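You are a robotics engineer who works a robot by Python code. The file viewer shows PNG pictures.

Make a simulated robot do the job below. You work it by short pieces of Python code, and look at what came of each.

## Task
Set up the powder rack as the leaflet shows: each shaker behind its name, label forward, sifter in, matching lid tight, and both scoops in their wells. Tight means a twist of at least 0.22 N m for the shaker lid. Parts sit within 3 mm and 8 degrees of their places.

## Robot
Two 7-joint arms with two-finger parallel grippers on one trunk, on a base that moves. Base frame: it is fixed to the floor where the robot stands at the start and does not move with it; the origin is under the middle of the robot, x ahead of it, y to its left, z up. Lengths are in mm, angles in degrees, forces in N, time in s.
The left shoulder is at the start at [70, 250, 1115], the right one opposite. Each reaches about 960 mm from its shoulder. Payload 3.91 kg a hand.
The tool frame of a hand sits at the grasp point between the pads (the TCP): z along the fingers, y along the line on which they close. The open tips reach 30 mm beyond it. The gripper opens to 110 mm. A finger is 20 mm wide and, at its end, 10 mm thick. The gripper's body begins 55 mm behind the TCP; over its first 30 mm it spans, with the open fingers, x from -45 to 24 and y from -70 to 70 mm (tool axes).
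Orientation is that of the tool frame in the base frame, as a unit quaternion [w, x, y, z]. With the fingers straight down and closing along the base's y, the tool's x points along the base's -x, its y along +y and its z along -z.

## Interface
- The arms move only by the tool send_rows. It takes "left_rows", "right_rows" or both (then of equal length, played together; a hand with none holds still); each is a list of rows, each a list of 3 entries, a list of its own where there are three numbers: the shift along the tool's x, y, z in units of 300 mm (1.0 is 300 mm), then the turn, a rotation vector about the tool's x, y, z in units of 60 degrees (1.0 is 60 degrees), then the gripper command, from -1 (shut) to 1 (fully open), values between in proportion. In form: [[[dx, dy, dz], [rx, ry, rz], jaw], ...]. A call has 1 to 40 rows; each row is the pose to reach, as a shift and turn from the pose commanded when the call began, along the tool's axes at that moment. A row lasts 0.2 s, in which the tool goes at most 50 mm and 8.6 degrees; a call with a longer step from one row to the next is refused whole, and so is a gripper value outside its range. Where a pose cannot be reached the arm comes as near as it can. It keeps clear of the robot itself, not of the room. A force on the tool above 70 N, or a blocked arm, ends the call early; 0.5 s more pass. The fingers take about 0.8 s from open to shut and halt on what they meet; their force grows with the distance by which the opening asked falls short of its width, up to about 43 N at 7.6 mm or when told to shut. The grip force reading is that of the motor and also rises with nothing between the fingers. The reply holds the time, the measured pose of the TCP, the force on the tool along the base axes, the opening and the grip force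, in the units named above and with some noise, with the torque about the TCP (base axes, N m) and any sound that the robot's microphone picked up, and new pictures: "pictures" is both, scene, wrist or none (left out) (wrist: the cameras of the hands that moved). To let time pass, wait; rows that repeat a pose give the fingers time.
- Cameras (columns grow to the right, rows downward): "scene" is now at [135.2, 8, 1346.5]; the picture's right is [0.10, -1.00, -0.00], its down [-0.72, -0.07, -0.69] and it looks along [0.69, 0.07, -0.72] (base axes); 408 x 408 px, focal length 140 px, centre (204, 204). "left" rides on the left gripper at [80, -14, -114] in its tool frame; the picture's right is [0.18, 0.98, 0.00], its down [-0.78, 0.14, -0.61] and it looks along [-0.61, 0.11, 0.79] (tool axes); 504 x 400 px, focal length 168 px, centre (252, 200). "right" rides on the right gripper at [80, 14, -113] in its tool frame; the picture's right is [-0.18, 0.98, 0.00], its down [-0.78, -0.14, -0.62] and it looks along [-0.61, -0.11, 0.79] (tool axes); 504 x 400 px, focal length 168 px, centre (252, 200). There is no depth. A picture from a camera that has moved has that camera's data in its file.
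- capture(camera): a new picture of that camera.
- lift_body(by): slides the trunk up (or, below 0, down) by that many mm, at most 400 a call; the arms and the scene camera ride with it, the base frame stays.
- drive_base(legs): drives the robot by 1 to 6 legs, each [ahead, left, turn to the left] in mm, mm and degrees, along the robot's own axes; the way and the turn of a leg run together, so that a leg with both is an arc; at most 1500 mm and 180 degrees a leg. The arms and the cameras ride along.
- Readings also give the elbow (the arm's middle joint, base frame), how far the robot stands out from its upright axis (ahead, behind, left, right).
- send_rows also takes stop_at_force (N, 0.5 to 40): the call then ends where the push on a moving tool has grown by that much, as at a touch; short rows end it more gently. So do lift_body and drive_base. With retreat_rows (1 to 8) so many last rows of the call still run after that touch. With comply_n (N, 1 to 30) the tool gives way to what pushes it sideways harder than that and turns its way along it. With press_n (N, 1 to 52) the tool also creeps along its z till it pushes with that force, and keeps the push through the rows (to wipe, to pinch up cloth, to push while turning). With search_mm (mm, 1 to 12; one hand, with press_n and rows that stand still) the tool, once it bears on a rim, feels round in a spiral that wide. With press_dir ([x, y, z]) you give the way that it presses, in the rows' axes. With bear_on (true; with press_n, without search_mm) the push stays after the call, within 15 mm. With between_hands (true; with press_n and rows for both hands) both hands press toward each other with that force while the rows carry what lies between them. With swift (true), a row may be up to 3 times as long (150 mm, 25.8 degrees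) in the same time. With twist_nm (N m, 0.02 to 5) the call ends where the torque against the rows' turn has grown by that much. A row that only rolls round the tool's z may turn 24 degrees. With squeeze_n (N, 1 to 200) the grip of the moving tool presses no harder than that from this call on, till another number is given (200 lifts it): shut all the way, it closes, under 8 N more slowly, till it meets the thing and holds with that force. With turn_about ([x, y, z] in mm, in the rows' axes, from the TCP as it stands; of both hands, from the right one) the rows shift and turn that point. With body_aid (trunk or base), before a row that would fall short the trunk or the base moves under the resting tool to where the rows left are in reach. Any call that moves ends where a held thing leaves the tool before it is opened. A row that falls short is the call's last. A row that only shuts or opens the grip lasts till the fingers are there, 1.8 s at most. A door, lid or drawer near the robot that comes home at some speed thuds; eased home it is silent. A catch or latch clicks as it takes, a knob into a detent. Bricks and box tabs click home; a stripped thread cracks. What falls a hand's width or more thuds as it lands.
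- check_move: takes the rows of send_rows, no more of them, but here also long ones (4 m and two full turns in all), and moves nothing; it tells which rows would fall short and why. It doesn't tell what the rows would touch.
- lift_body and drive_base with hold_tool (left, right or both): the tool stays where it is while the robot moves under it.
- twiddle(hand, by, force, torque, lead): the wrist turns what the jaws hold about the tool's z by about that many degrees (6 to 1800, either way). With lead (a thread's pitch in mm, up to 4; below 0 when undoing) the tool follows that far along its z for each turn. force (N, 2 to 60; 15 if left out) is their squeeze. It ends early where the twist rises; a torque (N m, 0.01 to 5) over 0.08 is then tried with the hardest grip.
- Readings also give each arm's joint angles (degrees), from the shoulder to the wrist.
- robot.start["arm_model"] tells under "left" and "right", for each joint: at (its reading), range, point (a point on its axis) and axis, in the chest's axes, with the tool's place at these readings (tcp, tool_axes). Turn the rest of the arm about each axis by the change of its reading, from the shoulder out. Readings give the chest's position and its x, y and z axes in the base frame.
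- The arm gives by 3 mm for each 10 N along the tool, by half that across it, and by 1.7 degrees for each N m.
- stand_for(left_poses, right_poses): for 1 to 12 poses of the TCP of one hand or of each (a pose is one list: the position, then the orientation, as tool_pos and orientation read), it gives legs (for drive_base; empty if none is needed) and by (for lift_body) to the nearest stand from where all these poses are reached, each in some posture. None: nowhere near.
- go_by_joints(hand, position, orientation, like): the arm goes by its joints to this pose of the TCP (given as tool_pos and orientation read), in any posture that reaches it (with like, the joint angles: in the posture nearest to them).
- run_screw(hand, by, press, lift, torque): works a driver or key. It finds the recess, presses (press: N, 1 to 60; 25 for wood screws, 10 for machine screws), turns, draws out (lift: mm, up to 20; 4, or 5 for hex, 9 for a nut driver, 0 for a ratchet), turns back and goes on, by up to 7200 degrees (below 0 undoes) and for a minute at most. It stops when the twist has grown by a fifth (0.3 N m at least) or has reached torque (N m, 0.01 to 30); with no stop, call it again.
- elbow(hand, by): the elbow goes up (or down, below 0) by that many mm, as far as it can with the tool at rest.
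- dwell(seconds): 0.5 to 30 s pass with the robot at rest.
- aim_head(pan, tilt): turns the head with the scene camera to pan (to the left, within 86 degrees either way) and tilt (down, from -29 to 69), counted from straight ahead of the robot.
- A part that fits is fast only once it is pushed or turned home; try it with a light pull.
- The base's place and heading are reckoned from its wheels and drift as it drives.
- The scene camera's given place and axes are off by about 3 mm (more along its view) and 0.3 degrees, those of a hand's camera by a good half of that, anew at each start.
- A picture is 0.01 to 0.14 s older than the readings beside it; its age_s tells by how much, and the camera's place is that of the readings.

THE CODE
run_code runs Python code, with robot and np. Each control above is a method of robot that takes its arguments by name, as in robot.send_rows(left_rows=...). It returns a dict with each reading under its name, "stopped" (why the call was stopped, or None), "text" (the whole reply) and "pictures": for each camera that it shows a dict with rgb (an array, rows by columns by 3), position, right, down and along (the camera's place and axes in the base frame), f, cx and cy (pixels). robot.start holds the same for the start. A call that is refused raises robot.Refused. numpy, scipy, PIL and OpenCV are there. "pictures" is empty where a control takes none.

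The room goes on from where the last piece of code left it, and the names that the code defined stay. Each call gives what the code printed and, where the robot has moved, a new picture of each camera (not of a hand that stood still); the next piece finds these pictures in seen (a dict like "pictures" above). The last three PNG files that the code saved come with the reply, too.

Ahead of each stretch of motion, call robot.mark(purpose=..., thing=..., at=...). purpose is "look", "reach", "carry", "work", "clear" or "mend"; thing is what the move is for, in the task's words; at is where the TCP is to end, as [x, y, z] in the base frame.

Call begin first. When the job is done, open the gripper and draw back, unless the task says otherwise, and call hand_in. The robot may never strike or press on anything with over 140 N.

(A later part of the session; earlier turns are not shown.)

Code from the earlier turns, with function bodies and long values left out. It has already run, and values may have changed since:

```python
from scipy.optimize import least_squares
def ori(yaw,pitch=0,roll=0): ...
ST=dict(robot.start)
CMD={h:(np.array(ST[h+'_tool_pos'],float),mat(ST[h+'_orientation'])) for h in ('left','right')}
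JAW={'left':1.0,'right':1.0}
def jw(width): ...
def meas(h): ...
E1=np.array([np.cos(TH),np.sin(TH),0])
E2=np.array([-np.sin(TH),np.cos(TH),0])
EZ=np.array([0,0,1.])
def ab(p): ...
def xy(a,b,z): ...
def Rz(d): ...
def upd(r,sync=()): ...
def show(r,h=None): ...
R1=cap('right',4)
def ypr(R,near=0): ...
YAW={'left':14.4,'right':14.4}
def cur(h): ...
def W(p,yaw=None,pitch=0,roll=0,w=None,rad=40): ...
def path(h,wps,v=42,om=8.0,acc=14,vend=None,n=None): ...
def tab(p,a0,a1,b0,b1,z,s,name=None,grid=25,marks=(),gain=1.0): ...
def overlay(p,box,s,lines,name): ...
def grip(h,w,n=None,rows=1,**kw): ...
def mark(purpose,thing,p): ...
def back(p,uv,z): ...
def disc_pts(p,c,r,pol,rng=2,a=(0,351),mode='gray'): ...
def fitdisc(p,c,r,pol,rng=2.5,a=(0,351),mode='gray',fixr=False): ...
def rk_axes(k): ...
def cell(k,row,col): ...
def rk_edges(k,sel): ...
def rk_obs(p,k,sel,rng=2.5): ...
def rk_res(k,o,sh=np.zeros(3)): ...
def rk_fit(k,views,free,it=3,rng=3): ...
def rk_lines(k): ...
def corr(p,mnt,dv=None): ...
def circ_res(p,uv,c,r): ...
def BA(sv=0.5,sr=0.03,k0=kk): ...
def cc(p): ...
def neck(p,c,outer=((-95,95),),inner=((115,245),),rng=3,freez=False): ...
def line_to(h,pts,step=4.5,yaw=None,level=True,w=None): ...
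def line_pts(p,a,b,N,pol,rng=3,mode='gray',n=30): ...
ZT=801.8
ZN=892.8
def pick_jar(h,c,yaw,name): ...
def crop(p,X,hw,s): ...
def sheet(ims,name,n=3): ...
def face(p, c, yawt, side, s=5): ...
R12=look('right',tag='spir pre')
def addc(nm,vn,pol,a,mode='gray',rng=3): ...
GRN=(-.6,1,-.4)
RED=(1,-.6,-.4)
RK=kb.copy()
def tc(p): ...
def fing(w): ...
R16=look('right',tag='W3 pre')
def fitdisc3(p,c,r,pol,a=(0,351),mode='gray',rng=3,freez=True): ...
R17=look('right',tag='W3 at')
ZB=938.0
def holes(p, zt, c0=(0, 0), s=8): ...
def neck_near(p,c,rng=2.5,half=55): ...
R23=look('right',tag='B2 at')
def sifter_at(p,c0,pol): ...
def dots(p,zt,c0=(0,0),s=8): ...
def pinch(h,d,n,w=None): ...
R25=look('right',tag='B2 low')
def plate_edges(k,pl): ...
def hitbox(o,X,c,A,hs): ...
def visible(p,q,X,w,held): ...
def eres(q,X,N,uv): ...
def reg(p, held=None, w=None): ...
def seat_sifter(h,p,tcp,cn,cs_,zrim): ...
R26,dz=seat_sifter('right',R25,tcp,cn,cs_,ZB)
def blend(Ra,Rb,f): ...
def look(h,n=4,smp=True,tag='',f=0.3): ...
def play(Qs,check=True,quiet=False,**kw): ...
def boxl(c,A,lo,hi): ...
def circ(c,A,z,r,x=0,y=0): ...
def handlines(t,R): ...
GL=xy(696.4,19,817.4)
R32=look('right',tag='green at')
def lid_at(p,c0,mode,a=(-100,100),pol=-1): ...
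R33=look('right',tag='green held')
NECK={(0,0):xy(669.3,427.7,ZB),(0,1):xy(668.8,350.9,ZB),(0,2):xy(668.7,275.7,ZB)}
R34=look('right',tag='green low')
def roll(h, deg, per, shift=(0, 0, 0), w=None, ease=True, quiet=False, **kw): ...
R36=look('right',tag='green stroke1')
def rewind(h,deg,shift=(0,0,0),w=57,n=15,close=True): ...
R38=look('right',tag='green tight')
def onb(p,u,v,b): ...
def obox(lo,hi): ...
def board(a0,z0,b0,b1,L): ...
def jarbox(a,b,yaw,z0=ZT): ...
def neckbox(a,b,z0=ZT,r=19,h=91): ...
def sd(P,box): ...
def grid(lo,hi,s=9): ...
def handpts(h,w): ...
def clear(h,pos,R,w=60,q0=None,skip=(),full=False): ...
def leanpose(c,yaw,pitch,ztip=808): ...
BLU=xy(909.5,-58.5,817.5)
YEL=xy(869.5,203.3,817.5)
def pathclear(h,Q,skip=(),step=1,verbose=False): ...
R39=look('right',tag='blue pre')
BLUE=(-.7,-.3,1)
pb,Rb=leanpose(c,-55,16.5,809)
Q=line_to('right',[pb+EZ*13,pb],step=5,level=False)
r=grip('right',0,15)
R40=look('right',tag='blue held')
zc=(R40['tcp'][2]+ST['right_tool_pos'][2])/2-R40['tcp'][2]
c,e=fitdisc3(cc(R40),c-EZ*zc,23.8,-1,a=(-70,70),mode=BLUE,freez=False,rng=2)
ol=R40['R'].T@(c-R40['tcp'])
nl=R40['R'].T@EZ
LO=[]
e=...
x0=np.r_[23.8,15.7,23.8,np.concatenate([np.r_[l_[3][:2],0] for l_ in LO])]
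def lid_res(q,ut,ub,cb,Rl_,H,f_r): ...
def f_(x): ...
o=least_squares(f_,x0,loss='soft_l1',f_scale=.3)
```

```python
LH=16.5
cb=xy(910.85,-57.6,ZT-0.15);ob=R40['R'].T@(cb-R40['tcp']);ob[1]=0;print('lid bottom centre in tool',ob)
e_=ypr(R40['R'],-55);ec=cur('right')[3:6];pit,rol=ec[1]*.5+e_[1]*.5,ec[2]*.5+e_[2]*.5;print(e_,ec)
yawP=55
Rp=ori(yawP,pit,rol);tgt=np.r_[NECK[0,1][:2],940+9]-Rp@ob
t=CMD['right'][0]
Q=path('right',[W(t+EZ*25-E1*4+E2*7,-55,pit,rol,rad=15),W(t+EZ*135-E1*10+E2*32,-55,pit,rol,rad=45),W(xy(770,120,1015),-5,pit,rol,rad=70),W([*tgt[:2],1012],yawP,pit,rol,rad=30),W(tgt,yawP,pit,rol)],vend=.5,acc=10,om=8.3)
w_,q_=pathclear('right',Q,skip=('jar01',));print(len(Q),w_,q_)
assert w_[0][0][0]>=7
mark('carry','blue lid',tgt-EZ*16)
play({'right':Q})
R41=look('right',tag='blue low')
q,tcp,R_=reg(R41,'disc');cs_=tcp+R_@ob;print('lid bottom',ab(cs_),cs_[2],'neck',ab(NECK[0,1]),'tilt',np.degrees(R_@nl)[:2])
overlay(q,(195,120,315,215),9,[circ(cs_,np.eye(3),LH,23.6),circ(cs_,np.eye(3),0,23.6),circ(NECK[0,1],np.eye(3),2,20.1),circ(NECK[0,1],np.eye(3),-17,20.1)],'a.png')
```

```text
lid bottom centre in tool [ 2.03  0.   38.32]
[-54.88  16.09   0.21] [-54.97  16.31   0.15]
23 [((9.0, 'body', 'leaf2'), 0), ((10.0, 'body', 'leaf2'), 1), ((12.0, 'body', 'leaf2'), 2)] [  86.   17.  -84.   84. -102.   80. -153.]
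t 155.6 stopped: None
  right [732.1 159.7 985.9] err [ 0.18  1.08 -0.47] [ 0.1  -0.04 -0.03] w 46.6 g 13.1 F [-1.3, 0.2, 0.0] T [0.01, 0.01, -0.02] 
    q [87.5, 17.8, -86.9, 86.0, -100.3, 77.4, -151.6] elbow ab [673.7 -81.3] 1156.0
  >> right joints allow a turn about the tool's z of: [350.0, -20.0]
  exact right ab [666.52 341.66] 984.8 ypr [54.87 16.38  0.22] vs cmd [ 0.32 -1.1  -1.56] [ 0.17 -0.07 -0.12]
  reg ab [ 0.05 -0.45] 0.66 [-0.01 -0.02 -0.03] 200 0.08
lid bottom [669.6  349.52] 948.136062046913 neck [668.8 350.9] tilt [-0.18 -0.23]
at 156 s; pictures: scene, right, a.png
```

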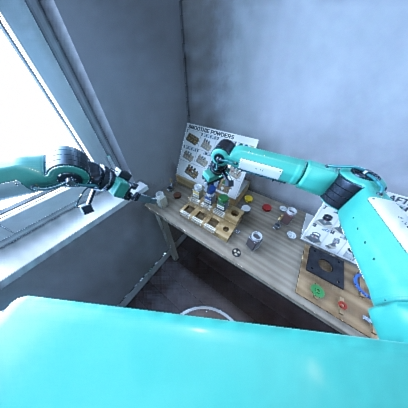

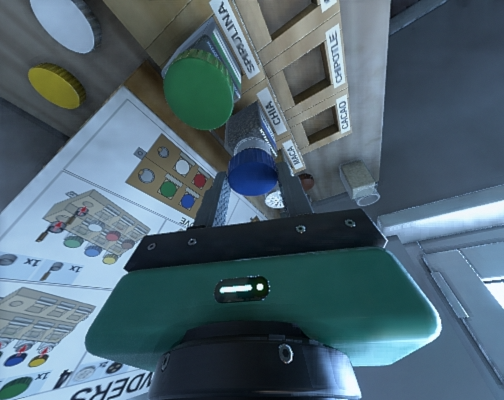

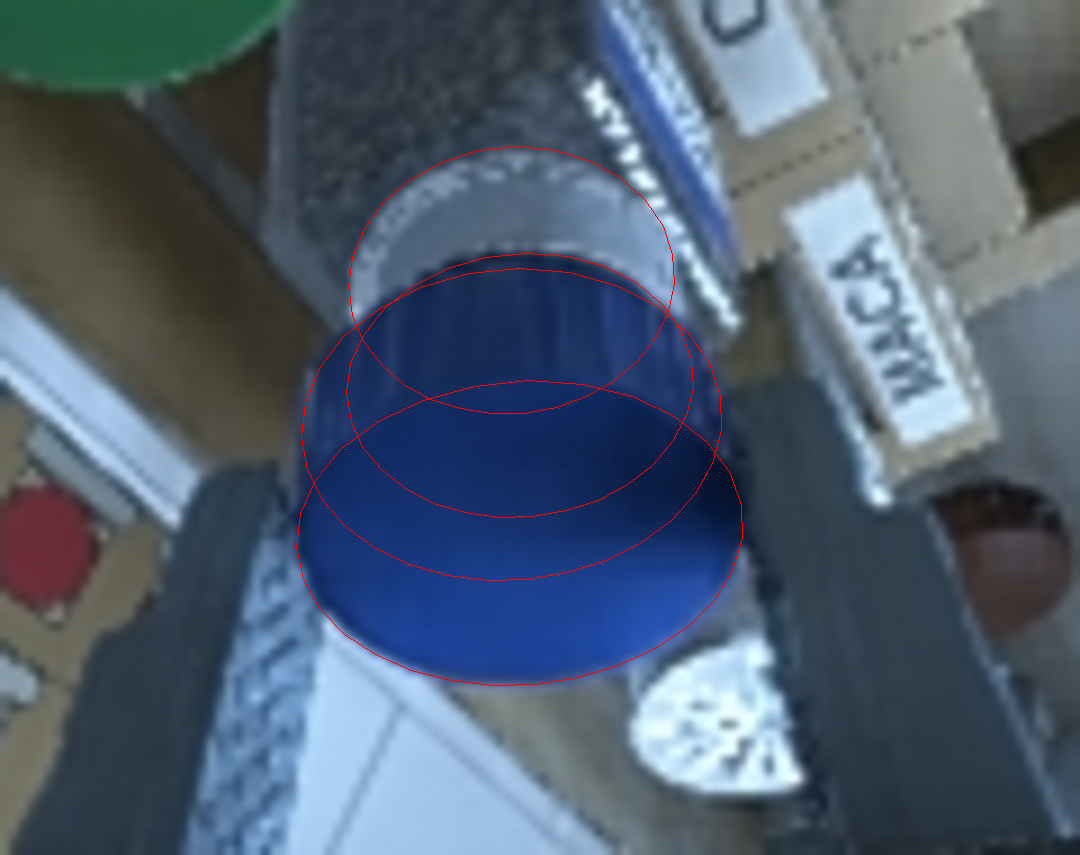

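```python
def set_lid(h,p,cs_,nk,ob):
    ztop=nk[2]+2;d=nk-cs_;d[2]=0;t0=p['tcp']+d;gap=cs_[2]-ztop
    r=play({h:line_to(h,[t0-EZ*max(gap-3.5,0),t0-EZ*(gap+13)],step=3,level=False)},stop_at_force=4)
    p2=look(h,tag='lid on');q,tcp,R_=reg(p2,'disc');c2=tcp+R_@ob;print('lid',ab(c2),'neck',ab(nk),'depth',round(ztop-c2[2],2))
    return p2,q,tcp,c2
R42,q,tcp,cs_=set_lid('right',R41,cs_,NECK[0,1],ob)
overlay(q,(195,120,315,215),9,[circ(cs_,np.eye(3),LH,23.6),circ(cs_,np.eye(3),0,23.6),circ(NECK[0,1],np.eye(3),-17,20.1)],'a.png')
```

```text
t 157.2 stopped: stopped in row 5 (right hand): the force on the tool changed by as much as was asked; the commanded pose now lies on the row's line, as far along as the tool got
  right [728.8 159.7 977.7] err [0. 0. 0.] [ 0.02 -0.17 -0.11] w 46.6 g 12.1 F [0.1, -0.2, 0.1] T [0.0, 0.01, 0.01] 
    q [87.0, 17.4, -87.3, 85.9, -100.8, 76.9, -151.4] elbow ab [671.8  -79.64] 1151.9
  >> right joints allow a turn about the tool's z of: [350.0, -20.0]
  >> stopped in row 5 (right hand): the force on the tool changed by as much as was asked; the commanded pose now lies on the row's line, as far along as the tool got
  exact right ab [663.99 342.96] 977.9 ypr [54.91 16.37  0.09] vs cmd [ 1.33 -0.28  0.22] [ 0.04 -0.15 -0.07]
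  reg ab [0.43 0.13] 0.01 [-0.01 -0.02 -0.04] 199 0.08
lid [667.54 351.38] neck [668.8 350.9] depth -0.61
at 157 s; pictures: scene, right, a.png
```

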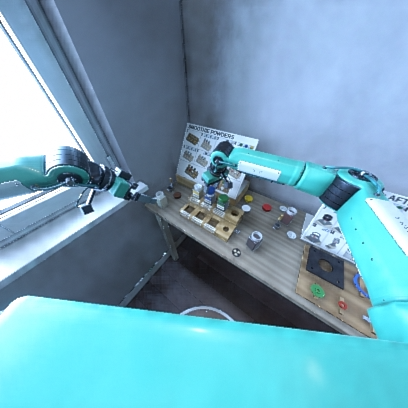

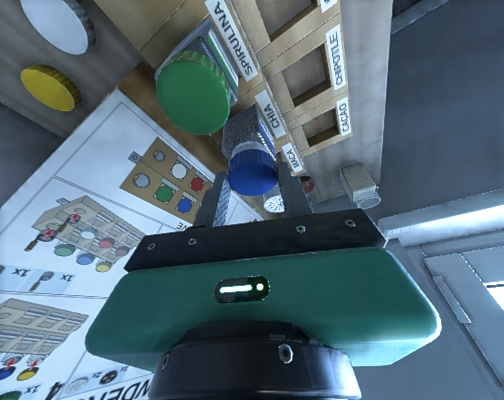

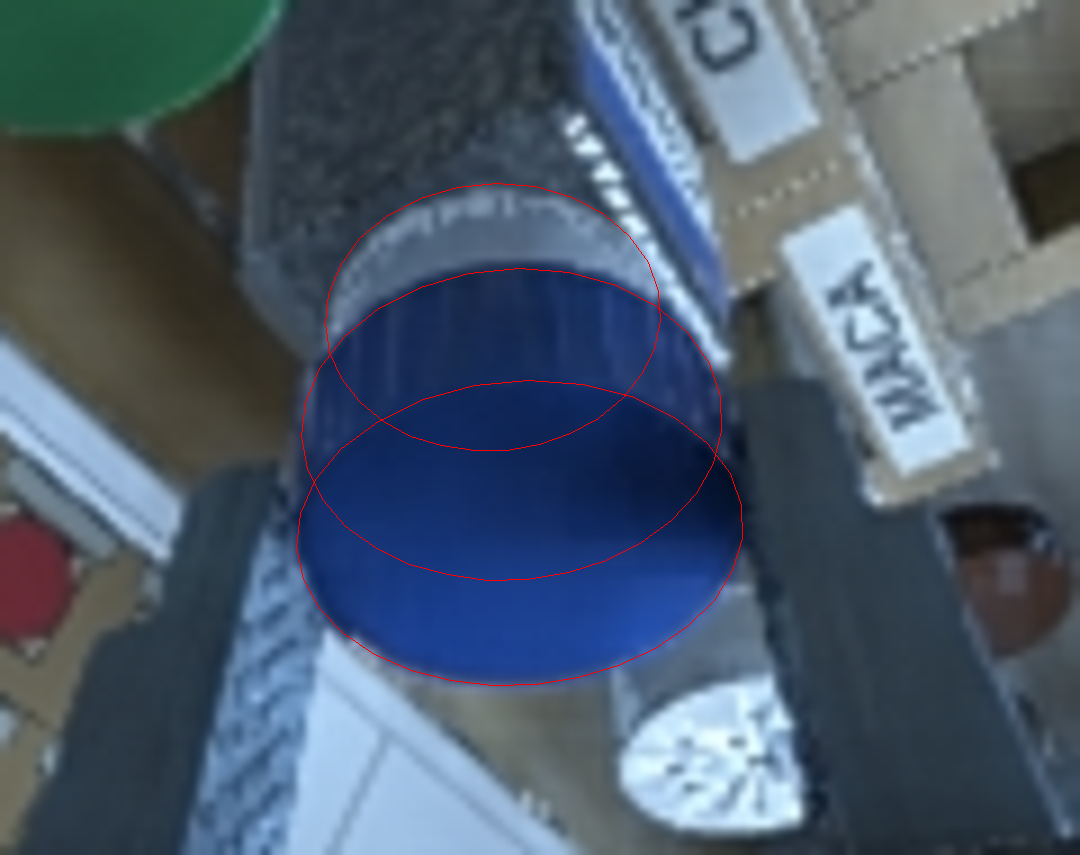

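```python
def retry(h,p,d,depth):
    d=np.array([d[0],d[1],0]);t0=p['tcp']+d+EZ*0.7
    return play({h:line_to(h,[t0,t0-EZ*1.5,t0-EZ*depth],step=3,level=False)},stop_at_force=4)
r=retry('right',R42,NECK[0,1]-cs_,14)
R43=look('right',tag='blue on');q,tcp,R_=reg(R43,'disc');cs_=tcp+R_@ob;print('lid',ab(cs_),'depth',940-cs_[2])
overlay(q,(195,120,315,215),9,[circ(cs_,np.eye(3),LH,23.6),circ(cs_,np.eye(3),0,23.6),circ(NECK[0,1],np.eye(3),-17,20.1)],'a.png')
```

```text
t 159.4 stopped: stopped in row 7 (right hand): the force on the tool changed by as much as was asked; the commanded pose now lies on the row's line, as far along as the tool got
  right [731.1 158.4 968.9] err [0. 0. 0.] [ 0.21 -0.02 -0.06] w 46.6 g 12.6 F [0.0, -0.1, 0.8] T [0.04, -0.01, 0.02] 
    q [86.3, 17.6, -87.6, 85.7, -101.3, 76.2, -151.6] elbow ab [672.45 -80.5 ] 1148.7
  >> right joints allow a turn about the tool's z of: [350.0, -20.0]
  >> stopped in row 7 (right hand): the force on the tool changed by as much as was asked; the commanded pose now lies on the row's line, as far along as the tool got
  exact right ab [666.   342.49] 970.0 ypr [54.82 16.46  0.2 ] vs cmd [0.85 0.04 1.14] [ 0.16 -0.07 -0.11]
  reg ab [ 0.27 -0.43] -0.7 [-0.04 -0.   -0.02] 198 0.1
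lid [669.29 350.36] depth 8.04712287022221
at 159 s; pictures: scene, right, a.png
```

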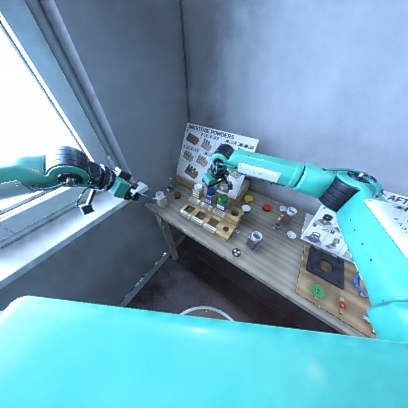

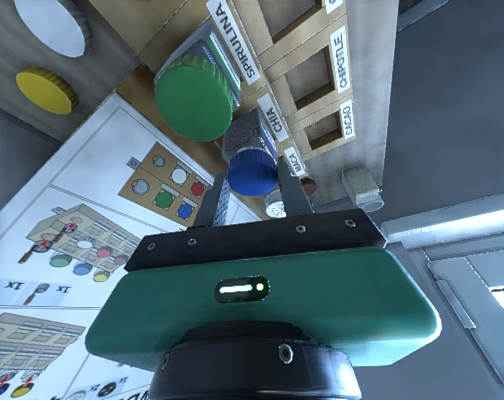

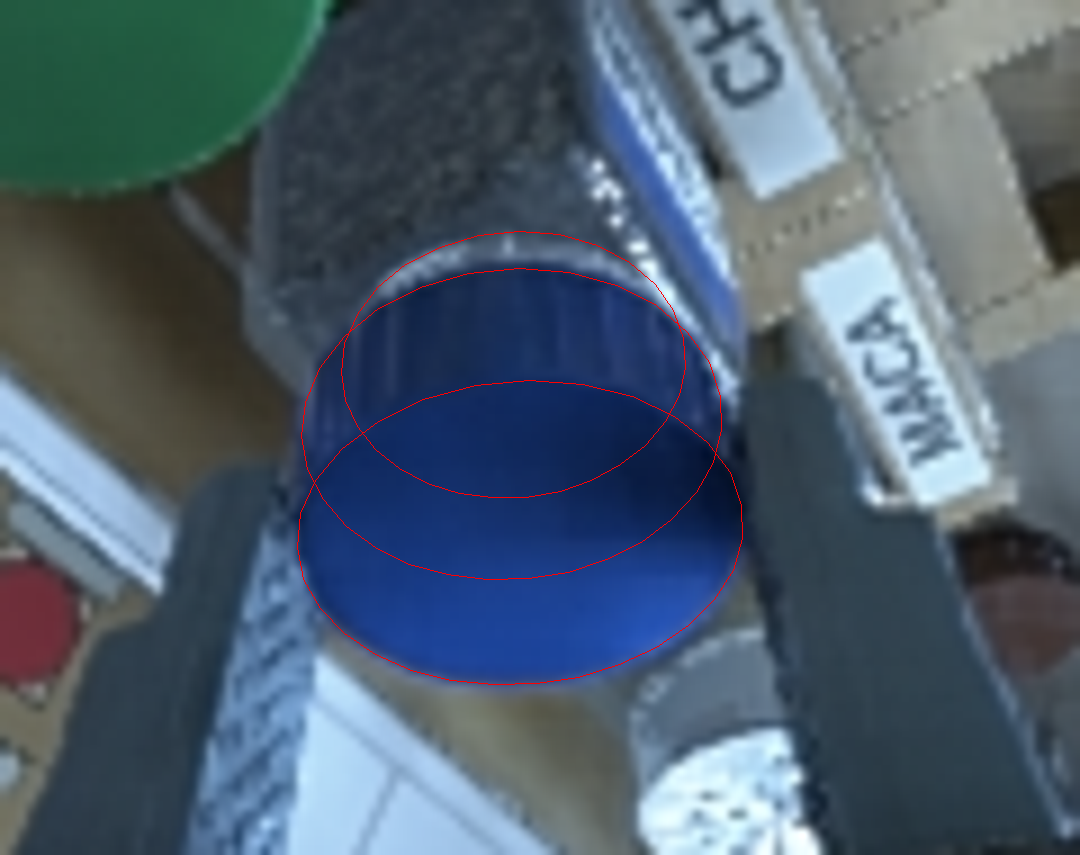

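```python
def upright(h,p,tcp,nk,yaw,z):
    goal=np.r_[nk[:2],z]+(p['tcp']-tcp)
    grip(h,57,quiet=True)
    Q=path(h,[W(goal,yaw)],v=20,om=8.3,acc=14);x=Q[-1].copy();x[6]=-1
    play({h:np.vstack([Q,x])},squeeze_n=15)
    assert 44<ST[h+'_width']<50
def centre_shift(h,nk):
    p=look(h,tag='regrip');q,tcp,R_=reg(p,'disc');d=nk-tcp;d[2]=0;print('  tcp',ab(tcp),round(tcp[2],1),'shift',ab(d));return d,tcp
mark('work','blue lid',np.r_[NECK[0,1][:2],961])
upright('right',R43,tcp,NECK[0,1],58,967)
d,tcp=centre_shift('right',NECK[0,1])
assert np.linalg.norm(d)<3
r=roll('right',320,20,shift=d*0.7,press_n=4,twist_nm=0.15)
d,tcp=centre_shift('right',NECK[0,1])
```

```text
t 162.1 stopped: None
  right [733.8 167.3 966.8] err [-2.84  0.88 -0.96] [-0.09 -0.31  0.15] w 46.5 g 11.6 F [-0.3, -0.2, 0.6] T [-0.01, 0.1, -0.02] 
    q [88.4, 8.7, -89.5, 70.8, -92.0, 89.6, -161.6] elbow ab [654.05 -21.87] 1163.3
  >> right joints allow a turn about the tool's z of: [330.0, -10.0]
  exact right ab [667.95 352.05] 966.5 ypr [58.06 -0.06 -0.23] vs cmd [-0.34  0.75 -1.24] [-0.17 -0.16  0.06]
  reg ab [ 0.17 -1.08] 0.06 [-0.02 -0.02 -0.01] 216 0.13
  tcp [668.17 350.93] 966.6 shift [ 0.63 -0.03]
t 166.1 stopped: None
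  right [736.3 167.8 963.7] err [0. 0. 0.] [ 0.13  0.13 -0.32] w 46.5 g 12.6 F [0.5, 1.0, 1.6] T [-0.03, 0.02, 0.05] 
    q [85.1, 8.5, -84.7, 70.3, -96.0, 92.6, 158.0] elbow ab [649.79 -19.9 ] 1140.6
  >> right joints allow a turn about the tool's z of: [10.0, -330.0]
  turned 320 yaw -262.0
  exact right ab [669.29 350.64] 963.5 ypr [-262.18   -0.07    0.12] vs cmd [ 0.94 -2.33 -0.19] [-0.04  0.16 -0.19]
  reg ab [-0.31  0.44] 0.37 [ 0.01 -0.01 -0.04] 140 0.13
  tcp [669.06 351.12] 963.9 shift [-0.26 -0.22]
at 166 s; pictures: scene, right
```

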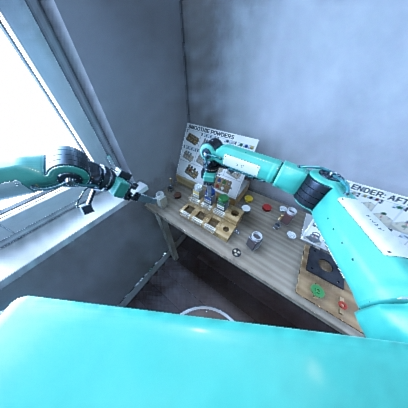

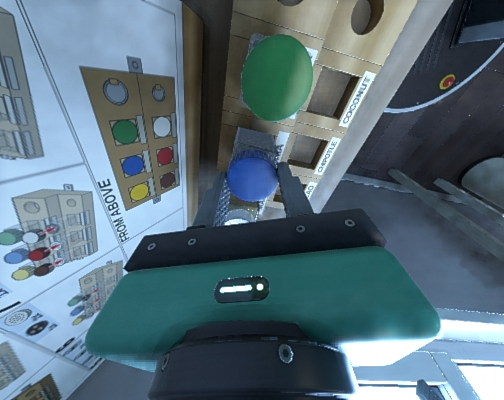

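```python
rewind('right',320,shift=d+EZ*1.0)
r=roll('right',320,20,press_n=4,twist_nm=0.15)
d,tcp=centre_shift('right',NECK[0,1])
assert not r['stopped']
rewind('right',150,shift=d*.7+EZ*1.0,n=22)
r=roll('right',150,6,twist_nm=0.30,shift=-EZ*0.6)
d,tcp=centre_shift('right',NECK[0,1])
```

```text
t 171.0 stopped: None
  right [737.3 166.6 963.9] err [ 0.37  1.27 -0.61] [-0.2   0.25  0.19] w 46.8 g 12.4 F [-0.6, -0.7, 0.0] T [-0.01, 0.03, 0.01] 
    q [88.3, 8.7, -89.8, 70.3, -91.6, 89.4, -162.0] elbow ab [654.63 -22.12] 1163.6
  >> right joints allow a turn about the tool's z of: [330.0, -10.0]
t 174.9 stopped: None
  right [735.5 167.  961.1] err [0. 0. 0.] [-0.01 -0.09  0.07] w 46.8 g 12.6 F [-0.2, 0.4, 1.5] T [0.04, -0.02, 0.02] 
    q [85.2, 8.6, -85.2, 70.6, -96.1, 92.1, 158.0] elbow ab [652.23 -24.73] 1143.3
  >> right joints allow a turn about the tool's z of: [10.0, -330.0]
  turned 320 yaw -262.0
  exact right ab [668.96 350.81] 961.9 ypr [-262.03   -0.06   -0.17] vs cmd [ 1.47 -1.28  0.79] [ 0.03 -0.17  0.01]
  reg ab [ 0.27 -0.3 ] -0.11 [-0.01 -0.03 -0.02] 142 0.13
  tcp [669.32 350.52] 961.8 shift [-0.52  0.38]
t 178.4 stopped: None
  right [735.3 167.4 961. ] err [-1.39  1.33 -1.89] [-0.04 -0.01  0.27] w 46.8 g 21.0 F [-0.2, 0.3, 0.1] T [0.06, 0.05, 0.0] 
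    q [87.1, 8.7, -88.2, 70.6, -93.3, 90.1, 8.1] elbow ab [652.84 -22.4 ] 1152.2
  >> right joints allow a turn about the tool's z of: [160.0, -180.0]
t 182.7 stopped: stopped in row 17 (right hand): the torque grew by the amount asked; the commanded pose is now the measured one
  right [736.8 167.3 960.7] err [0. 0. 0.] [-0.02 -0.28  0.04] w 46.8 g 20.5 F [-0.1, -0.1, 0.0] T [0.06, -0.06, -0.02] 
    q [86.1, 8.7, -86.8, 70.8, -95.0, 91.0, 100.4] elbow ab [650.52 -21.46] 1149.2
  >> right joints allow a turn about the tool's z of: [70.0, -270.0]
  >> stopped in row 17 (right hand): the torque grew by the amount asked; the commanded pose is now the measured one
  turned 92.0 yaw -204.0
  exact right ab [668.82 352.22] 960.4 ypr [-204.15   -0.44   -0.1 ] vs cmd [ 0.4  -0.18 -0.26] [-0.04 -0.39 -0.1 ]
  reg ab [ 0.11 -0.3 ] 0.3 [-0.    0.01  0.02] 59 0.16
  tcp [668.9  351.89] 960.8 shift [-0.1  -0.99]
at 183 s; pictures: scene, right
```

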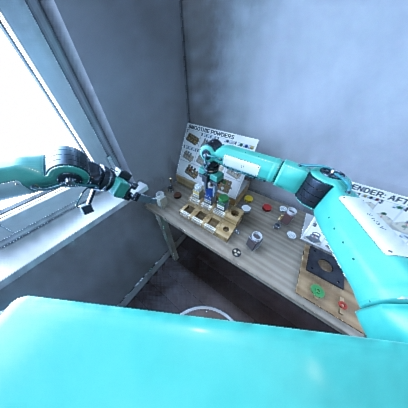

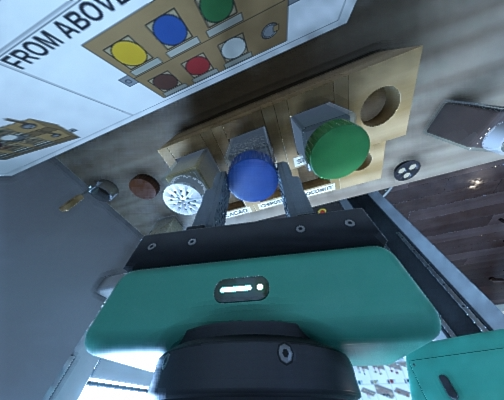

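```python
py,Ry=leanpose(YEL,-105,-24,809)
pre=py+EZ*22-E2*8
t=CMD['right'][0];y0=YAW['right']
Q=path('right',[W(t+EZ*40,y0,rad=25),W(xy(690,150,1000),-135,-15,rad=70),W(xy(840,130,940),-105,-24,rad=60),W(pre,-105,-24)],vend=.4,om=8.3);Q[:,6]=jw(58)
w_,q_=pathclear('right',Q,skip=('jar01',));print(len(Q),w_,q_)
assert w_[0][0][0]>=15
mark('clear','blue lid',t+EZ*40)
grip('right',58,quiet=True)
mark('reach','yellow lid',py)
play({'right':Q})
R44=look('right',tag='yellow pre')
YELL=(.5,.5,-1)
c,e=fitdisc3(cc(R44),YEL+EZ*.8,23.6,-1,a=(0,351),mode=YELL,freez=False,rng=4);print(ab(c),e)
overlay(cc(R44),(190,110,320,220),9,[circ(c,np.eye(3),0,23.6),circ(c,np.eye(3),-LH,23.6)],'a.png')
```

```text
21 [((9.0, 'fing', 'jar00'), 0), ((16.0, 'fing', 'jar02'), 1), ((24.0, 'cam', 'leaf1'), 17)] [ 72.  35. -79.  66. -91.  64. -33.]
Traceback (most recent call last):
  File "code77", line 7, in <module>
    assert w_[0][0][0]>=15
           ^^^^^^^^^^^^^^^
AssertionError
at 183 s; pictures: none, as the robot has not moved
```

```python
mark('clear','blue lid',t+EZ*40)
grip('right',56,quiet=True)
Q[:2,6]=jw(56)
mark('reach','yellow lid',py)
play({'right':Q})
R44=look('right',tag='yellow pre')
YELL=(.5,.5,-1)
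c,e=fitdisc3(cc(R44),YEL+EZ*.8,23.6,-1,a=(0,351),mode=YELL,freez=False,rng=4);print(ab(c),e)
overlay(cc(R44),(190,110,320,220),9,[circ(c,np.eye(3),0,23.6),circ(c,np.eye(3),-LH,23.6)],'a.png')
```

```text
t 187.8 stopped: None
  right [886.5 -48.6 860.1] err [-0.76 -0.42  1.69] [ 0.03 -0.09 -0.22] w 57.8 g 0.0 F [-1.1, -0.5, 0.3] T [-0.01, 0.0, 0.01] 
    q [74.4, 35.7, -83.2, 68.5, -88.9, 61.8, -31.4] elbow ab [ 675.71 -209.76] 1084.5
  >> right joints allow a turn about the tool's z of: [200.0, -140.0]
  exact right ab [868.54 182.01] 859.5 ypr [-105.35  -23.96    0.13] vs cmd [-1.21 -0.8   1.09] [-0.07 -0.11 -0.4 ]
[869.19 202.24] 0.4391252728669322
at 188 s; pictures: scene, right, a.png
```

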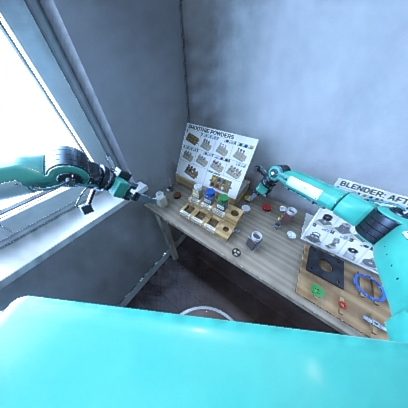

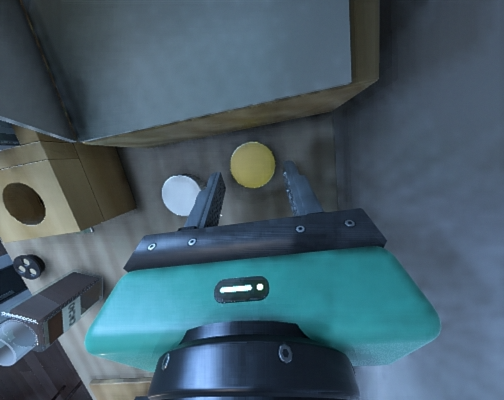

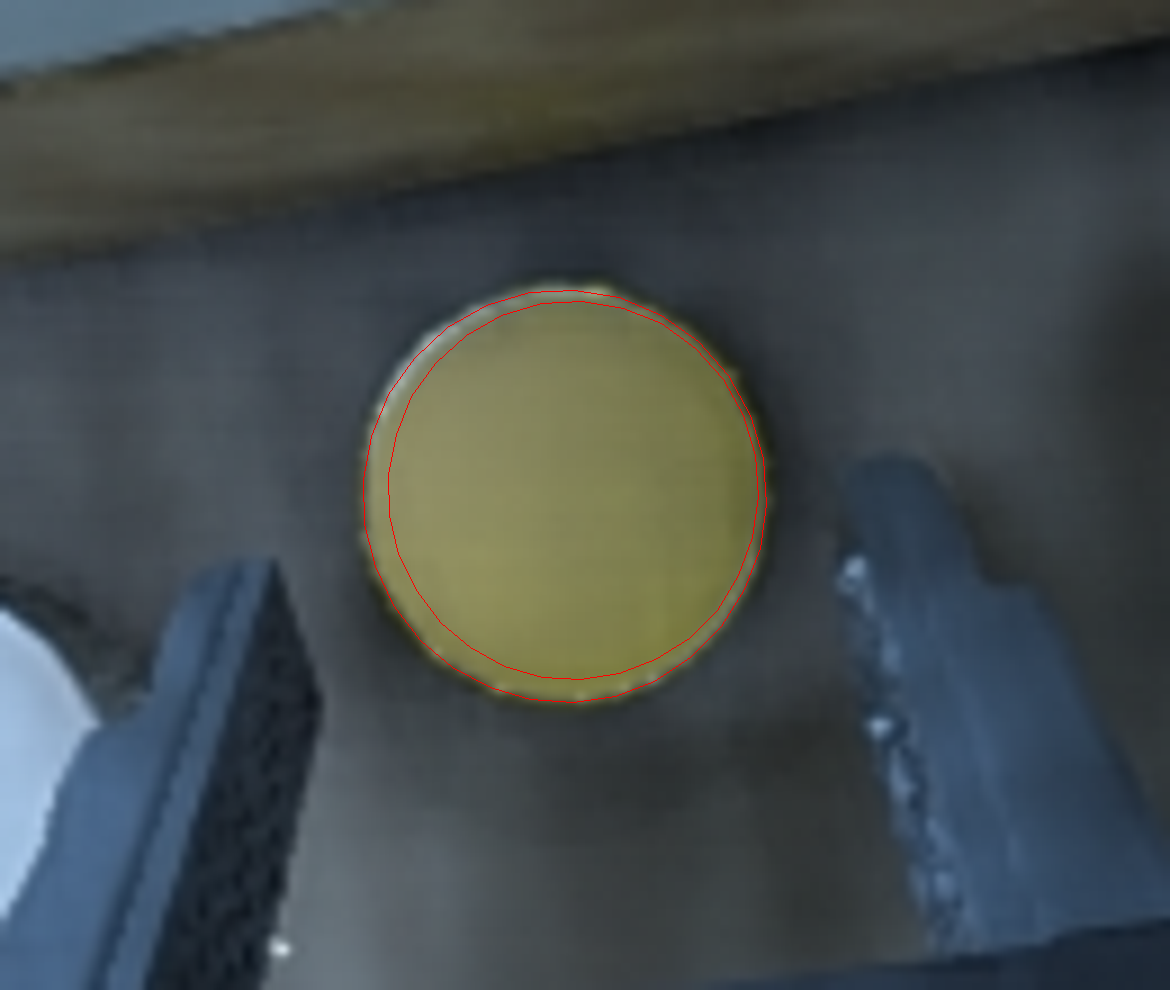

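```python
py,Ry=leanpose(c,-105,-24,809)
r=play({'right':line_to('right',[py+EZ*12,py],step=5,level=False)},stop_at_force=6,quiet=True)
assert not r['stopped']
r=grip('right',0,15)
assert 44<ST['right_width']<50
R45=look('right',tag='yellow held')
zc=(ST['right_tool_pos'][2]-R45['tcp'][2])/2
c,e=fitdisc3(cc(R45),[c[0],c[1],ZT+LH-zc-.5],24,-1,a=((-55,55),(125,235)),mode=YELL,freez=False,rng=4);print(e)
ob=R45['R'].T@(c-EZ*(LH-.5)-R45['tcp']);nl=R45['R'].T@EZ;print('bottom in tool',ob);ob[1]=0
e_=ypr(R45['R'],-105);ec=cur('right')[3:6];pit,rol=ec[1]*.5+e_[1]*.5,ec[2]*.5+e_[2]*.5;print(e_,ec)
Rp=ori(-105,pit,rol);tgt=np.r_[NECK[0,0][:2],940+9]-Rp@ob
t=CMD['right'][0]
Q=path('right',[W(t+EZ*50-E2*30,-105,pit,rol,rad=25),W(xy(790,125,960),-105,pit,rol,rad=60),W(xy(690,210,1015),-105,pit,rol,rad=60),W([*tgt[:2],1015],-105,pit,rol,rad=30),W(tgt,-105,pit,rol)],vend=.5,om=8.3)
w_,q_=pathclear('right',Q,skip=('jar00',));print(len(Q),w_,q_)
assert w_[0][0][0]>=15
mark('carry','yellow lid',tgt-EZ*17)
play({'right':Q})
R46=look('right',tag='yellow low')
q,tcp,R_=reg(R46,'disc');cs_=tcp+R_@ob;print('lid bottom',ab(cs_),cs_[2],'neck',ab(NECK[0,0]),'tilt',np.degrees(R_@nl)[:2])
overlay(q,(195,110,315,215),9,[circ(cs_,np.eye(3),LH,24),circ(NECK[0,0],np.eye(3),2,20.1)]+rk_lines(RK),'a.png')
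```

```text
t 190.8 stopped: None
  right [888.9 -40.9 836.7] err [0.14 0.5  0.29] [-0.13 -0.12  0.3 ] w 46.6 g 12.7 F [0.6, -0.2, -1.2] T [-0.01, 0.0, 0.01] 
    q [72.7, 33.7, -83.4, 65.6, -89.2, 60.3, -33.1] elbow ab [ 671.94 -201.45] 1072.7
  >> right joints allow a turn about the tool's z of: [200.0, -130.0]
  exact right ab [870.79 191.55] 837.0 ypr [-104.84  -23.94    0.18] vs cmd [1.93 1.05 0.58] [-0.09 -0.11  0.2 ]
0.30136076674445555
bottom in tool [-3.48  0.03 36.8 ]
[-104.84  -23.94    0.18] [-105.03  -23.97    0.08]
17 [((26.0, 'cam', 'leaf1'), 0), ((28.0, 'cam', 'leaf1'), 1), ((32.0, 'cam', 'leaf1'), 2)] [ 85.  10. -85.  72. -96.  69.   1.]
t 194.6 stopped: None
  right [751.7 228.8 982.4] err [-2.37  0.23 -1.64] [-0.07 -0.05  0.23] w 46.6 g 12.7 F [-0.4, 0.7, 0.2] T [0.0, -0.04, 0.0] 
    q [86.1, 10.9, -86.2, 73.9, -95.9, 67.9, 2.3] elbow ab [659.28 -33.3 ] 1147.5
  >> right joints allow a turn about the tool's z of: [170.0, -170.0]
  exact right ab [668.87 415.77] 983.9 ypr [-104.75  -23.94    0.28] vs cmd [-0.38 -0.08 -0.11] [-0.05 -0.13  0.2 ]
  reg ab [ 0.12 -0.34] -0.52 [-0.02 -0.02 -0.01] 41 0.18
lid bottom [669.18 427.14] 948.3670106016245 neck [669.3 427.7] tilt [-0.1   0.04]
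at 195 s; pictures: scene, right, a.png
```

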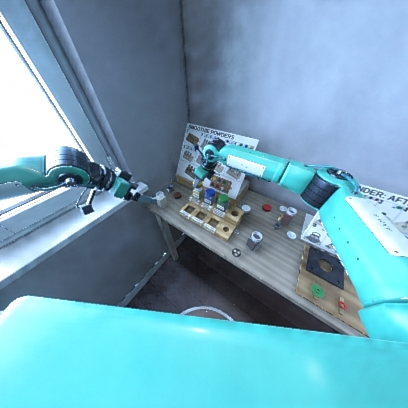

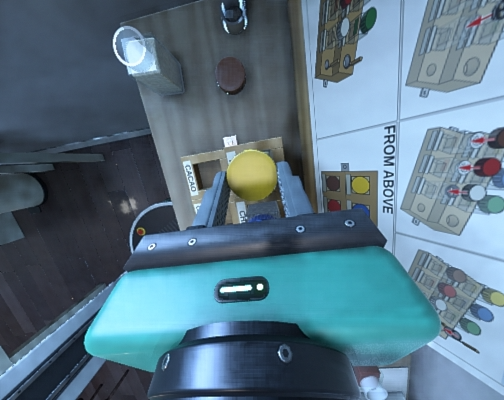

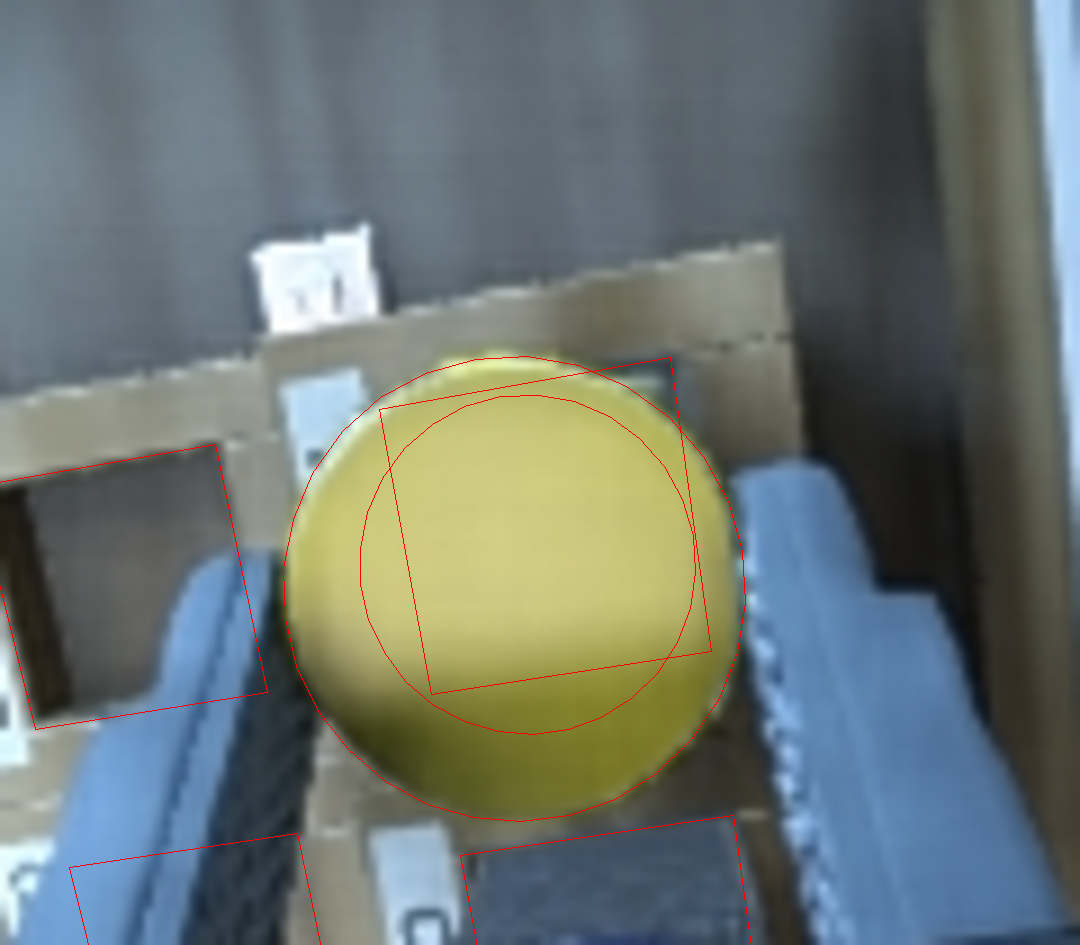

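```python
R47,q,tcp,cs_=set_lid('right',R46,cs_,NECK[0,0],ob)
```

```text
t 196.2 stopped: stopped in row 6 (right hand): the force on the tool changed by as much as was asked; the commanded pose now lies on the row's line, as far along as the tool got
  right [752.  229.3 975.6] err [0. 0. 0.] [-0.08 -0.17  0.14] w 46.6 g 12.0 F [-0.4, 0.1, -0.4] T [0.01, -0.03, 0.01] 
    q [85.6, 10.8, -86.4, 73.8, -96.3, 67.4, 2.3] elbow ab [655.92 -33.89] 1145.7
  >> right joints allow a turn about the tool's z of: [170.0, -170.0]
  >> stopped in row 6 (right hand): the force on the tool changed by as much as was asked; the commanded pose now lies on the row's line, as far along as the tool got
  exact right ab [667.63 414.5 ] 976.3 ypr [-104.68  -23.85    0.29] vs cmd [ 0.16 -1.72  0.66] [-0.12 -0.07  0.2 ]
  reg ab [0.61 1.24] -0.65 [ 0.03 -0.05 -0.02] 43 0.21
lid [668.47 427.58] neck [669.3 427.7] depth -0.53
at 196 s; pictures: scene, right
```

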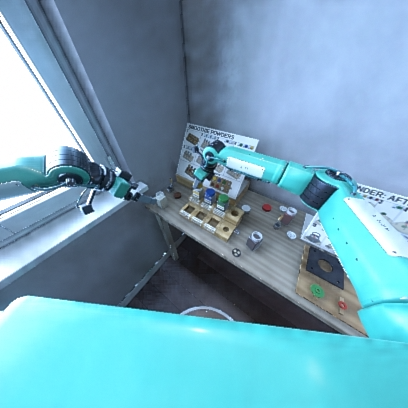

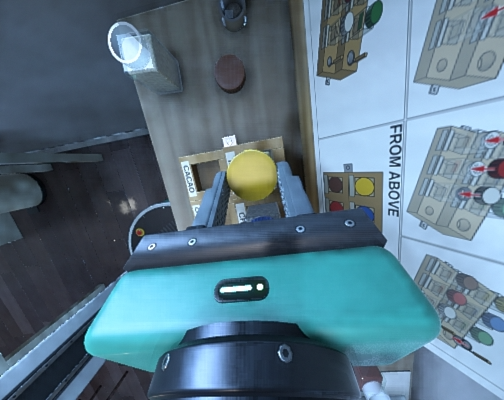

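```python
cc_=[]
for p in (R25,R26):
    q_,_,_=reg(p,'disc',39);c,e=fitdisc3(q_,NECK[0,0]+EZ*2,20.15,-1,freez=False);print(ab(c),e);cc_.append(c)
nk=np.mean(cc_,0);NECK[0,0]=np.r_[(nk[:2]+NECK[0,0][:2])/2,ZB];print(ab(NECK[0,0]))
assert np.linalg.norm((NECK[0,0]-cs_)[:2])<2.5
r=retry('right',R47,NECK[0,0]-cs_,14)
R48=look('right',tag='yellow on');q,tcp,R_=reg(R48,'disc');cs_=tcp+R_@ob;print('lid',ab(cs_),'depth',940-cs_[2])
```

```text
reg ab [-0.23  1.01] -0.95 [ 0.05 -0.05  0.  ] 150 0.16
[669.61 427.03] 0.15666770931175908
  reg ab [-0.34 -0.03] -0.19 [ 0.01 -0.02  0.02] 149 0.14
[669.53 427.09] 0.13808195424350514
[669.44 427.38]
t 198.2 stopped: stopped in row 7 (right hand): the force on the tool changed by as much as was asked; the commanded pose now lies on the row's line, as far along as the tool got
  right [752.6 227.8 967.7] err [0. 0. 0.] [ 0.05 -0.08  0.1 ] w 46.6 g 12.1 F [-0.9, 0.4, 0.4] T [0.03, 0.01, 0.01] 
    q [84.9, 10.8, -86.7, 73.5, -96.7, 66.7, 2.0] elbow ab [656.57 -35.16] 1140.4
  >> right joints allow a turn about the tool's z of: [170.0, -170.0]
  >> stopped in row 7 (right hand): the force on the tool changed by as much as was asked; the commanded pose now lies on the row's line, as far along as the tool got
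  exact right ab [668.02 416.1 ] 967.8 ypr [-104.73  -24.07    0.23] vs cmd [0.35 1.23 0.07] [ 0.15 -0.05  0.11]
  reg ab [ 0.99 -0.39] -1.08 [-0.02 -0.05  0.  ] 50 0.14
lid [669.28 427.51] depth 8.332186719246806
at 198 s; pictures: scene, right
```

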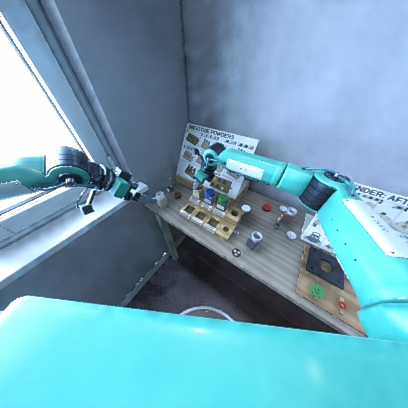

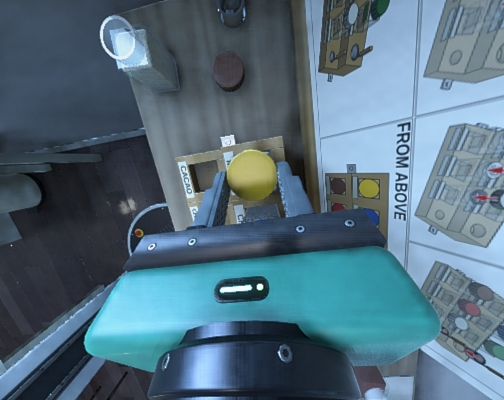

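```python
nk=NECK[0,0]
mark('work','yellow lid',np.r_[nk[:2],961])
upright('right',R48,tcp,nk,-105,967)
d,tcp=centre_shift('right',nk)
assert np.linalg.norm(d)<3
r=roll('right',165,20,shift=d*0.7,press_n=4,twist_nm=0.15);assert not r['stopped']
d,tcp=centre_shift('right',nk)
rewind('right',320,shift=d*.7+EZ*0.7)
r=roll('right',320,20,press_n=4,twist_nm=0.15)
d,tcp=centre_shift('right',nk)
```

```text
t 201.5 stopped: None
  right [755.  240.2 967.1] err [-1.25 -0.05 -0.99] [ 0.07 -0.09 -0.11] w 46.8 g 12.0 F [-0.2, 0.1, 0.6] T [0.02, -0.13, -0.02] 
    q [89.3, -4.2, -91.4, 50.6, -89.9, 88.2, -5.6] elbow ab [604.63  57.45] 1170.1
  >> right joints allow a turn about the tool's z of: [180.0, -160.0]
  exact right ab [668.5  425.83] 966.3 ypr [-105.04   -0.17    0.22] vs cmd [-0.31 -1.94 -1.77] [ 0.11 -0.26 -0.04]
  reg ab [0.15 1.12] 0.14 [ 0.03 -0.01 -0.  ] 87 0.18
  tcp [668.66 427.01] 966.4 shift [0.78 0.37]
t 203.9 stopped: None
  right [755.2 239.2 965.2] err [0. 0. 0.] [ 0.05  0.32 -0.39] w 46.8 g 12.2 F [-1.4, -0.1, 4.3] T [-0.05, 0.05, 0.01] 
    q [89.3, -4.5, -91.7, 49.9, -89.4, 88.1, 159.3] elbow ab [607.83  59.44] 1170.7
  >> right joints allow a turn about the tool's z of: [10.0, -330.0]
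  turned 165 yaw -270.0
  exact right ab [668.86 427.37] 964.6 ypr [-270.41    0.02    0.17] vs cmd [ 1.48  0.5  -0.59] [-0.01  0.25 -0.4 ]
  reg ab [ 0.41 -0.65] 0.09 [-0.02 -0.02  0.05] 149 0.16
  tcp [669.24 426.68] 964.7 shift [0.19 0.7 ]
t 209.2 stopped: None
  right [757.6 240.4 964.2] err [ 0.66  0.27 -1.11] [-0.09 -0.15  0.08] w 46.5 g 11.5 F [-1.1, -0.2, -0.2] T [0.02, -0.01, 0.02] 
    q [89.3, -4.6, -91.7, 49.7, -89.6, 88.1, -161.1] elbow ab [606.55  58.79] 1169.5
  >> right joints allow a turn about the tool's z of: [330.0, -10.0]
t 213.1 stopped: None
  right [756.2 241.7 961.1] err [0. 0. 0.] [-0.03  0.33 -0.52] w 46.5 g 11.3 F [-3.0, -1.1, 1.6] T [-0.07, 0.21, 0.04] 
    q [89.5, -4.7, -92.9, 49.6, -88.5, 87.3, 159.2] elbow ab [603.63  58.11] 1167.1
  >> right joints allow a turn about the tool's z of: [10.0, -330.0]
  turned 320 yaw -270.0
  exact right ab [668.28 427.45] 960.8 ypr [-270.53    0.04    0.08] vs cmd [-0.06 -1.78 -0.35] [ 0.01  0.08 -0.4 ]
  reg ab [0.81 0.17] 0.59 [-0.02  0.01 -0.  ] 151 0.14
  tcp [669.08 427.58] 961.3 shift [ 0.36 -0.2 ]
at 213 s; pictures: scene, right
```

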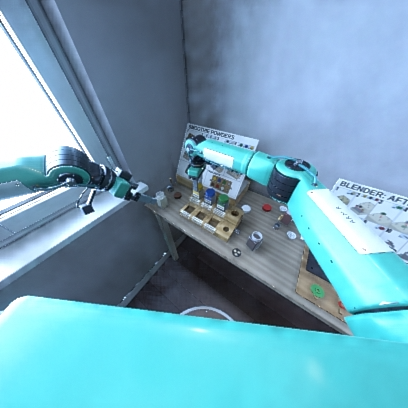

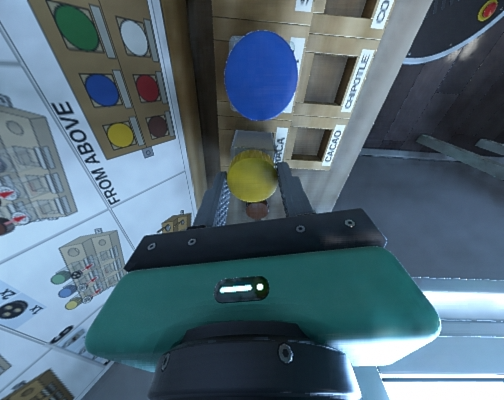

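```python
def last_stroke(h,fast,slow,shift=(0,0,0)):
    n=int(np.ceil(fast/20));st=np.r_[0.4,np.ones(n-1),0.6];a=np.r_[np.cumsum(st)/st.sum()*fast,fast+6*np.arange(1,int(slow/6)+1)]
    p0,R0=CMD[h];sh=[float(x) for x in R0.T@np.array(shift,float)/300]
    rows=[[sh,[0,0,float(x)/60],JAW[h]] for x in a]
    t=robot.check_move(**{h+'_rows':rows})['text']
    if 'every row is in reach' not in t: raise RuntimeError(t)
    y0=YAW[h];j0=ST[h+'_joint angles'][6]
    r=robot.send_rows(**{h+'_rows':rows},press_n=3,twist_nm=0.30);upd(r)
    dj=(ST[h+'_joint angles'][6]-j0)*(1 if h=='right' else -1)
    YAW[h]=ypr(meas(h)[1],y0-dj)[0];CMD[h]=(meas(h)[0],R0@Rz(y0-YAW[h]));show(r,h);print('  turned',round(y0-YAW[h],1),'yaw',round(YAW[h],1));return r
rewind('right',290,shift=d*.7+EZ*1.0,n=22)
r=last_stroke('right',200,90)
d,tcp=centre_shift('right',nk)
tab(cc(R12),560,640,30,115,ZN,9,'a.png',grid=10)
print(ab(neck(cc(R1),xy(596,71,ZN))[0]))
tab(cc(R32),550,650,20,120,ZT,8,'b.png',grid=10)
```

```text
t 217.4 stopped: None
  right [755.8 240.6 961.2] err [-0.55  0.88 -0.55] [-0.26 -0.06 -0.05] w 46.7 g 19.5 F [-1.1, -0.2, -0.2] T [-0.02, 0.09, 0.0] 
    q [89.2, -4.6, -92.2, 49.9, -89.5, 87.7, -130.8] elbow ab [604.71  60.26] 1170.7
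  >> right joints allow a turn about the tool's z of: [300.0, -40.0]
t 222.4 stopped: stopped in row 20 (right hand): the torque grew by the amount asked; the commanded pose is now the measured one
  right [756.4 242.1 958.2] err [0. 0. 0.] [-0.15  0.28  0.25] w 46.7 g 19.5 F [-0.8, -0.3, 0.8] T [0.0, 0.05, -0.01] 
    q [89.4, -4.8, -93.1, 49.5, -88.2, 87.3, 116.7] elbow ab [603.74  58.86] 1168.0
  >> right joints allow a turn about the tool's z of: [50.0, -280.0]
  >> stopped in row 20 (right hand): the torque grew by the amount asked; the commanded pose is now the measured one
  turned 247.9 yaw -227.9
  exact right ab [669.08 428.39] 960.2 ypr [-228.01    0.09    0.26] vs cmd [ 0.75 -1.48  2.04] [-0.14  0.23  0.14]
  reg ab [ 0.01 -0.47] -0.64 [-0.05 -0.   -0.05] 100 0.14
  tcp [669.17 427.89] 959.5 shift [ 0.27 -0.51]
[597.   70.8]
at 222 s; pictures: scene, right, a.png, b.png
```

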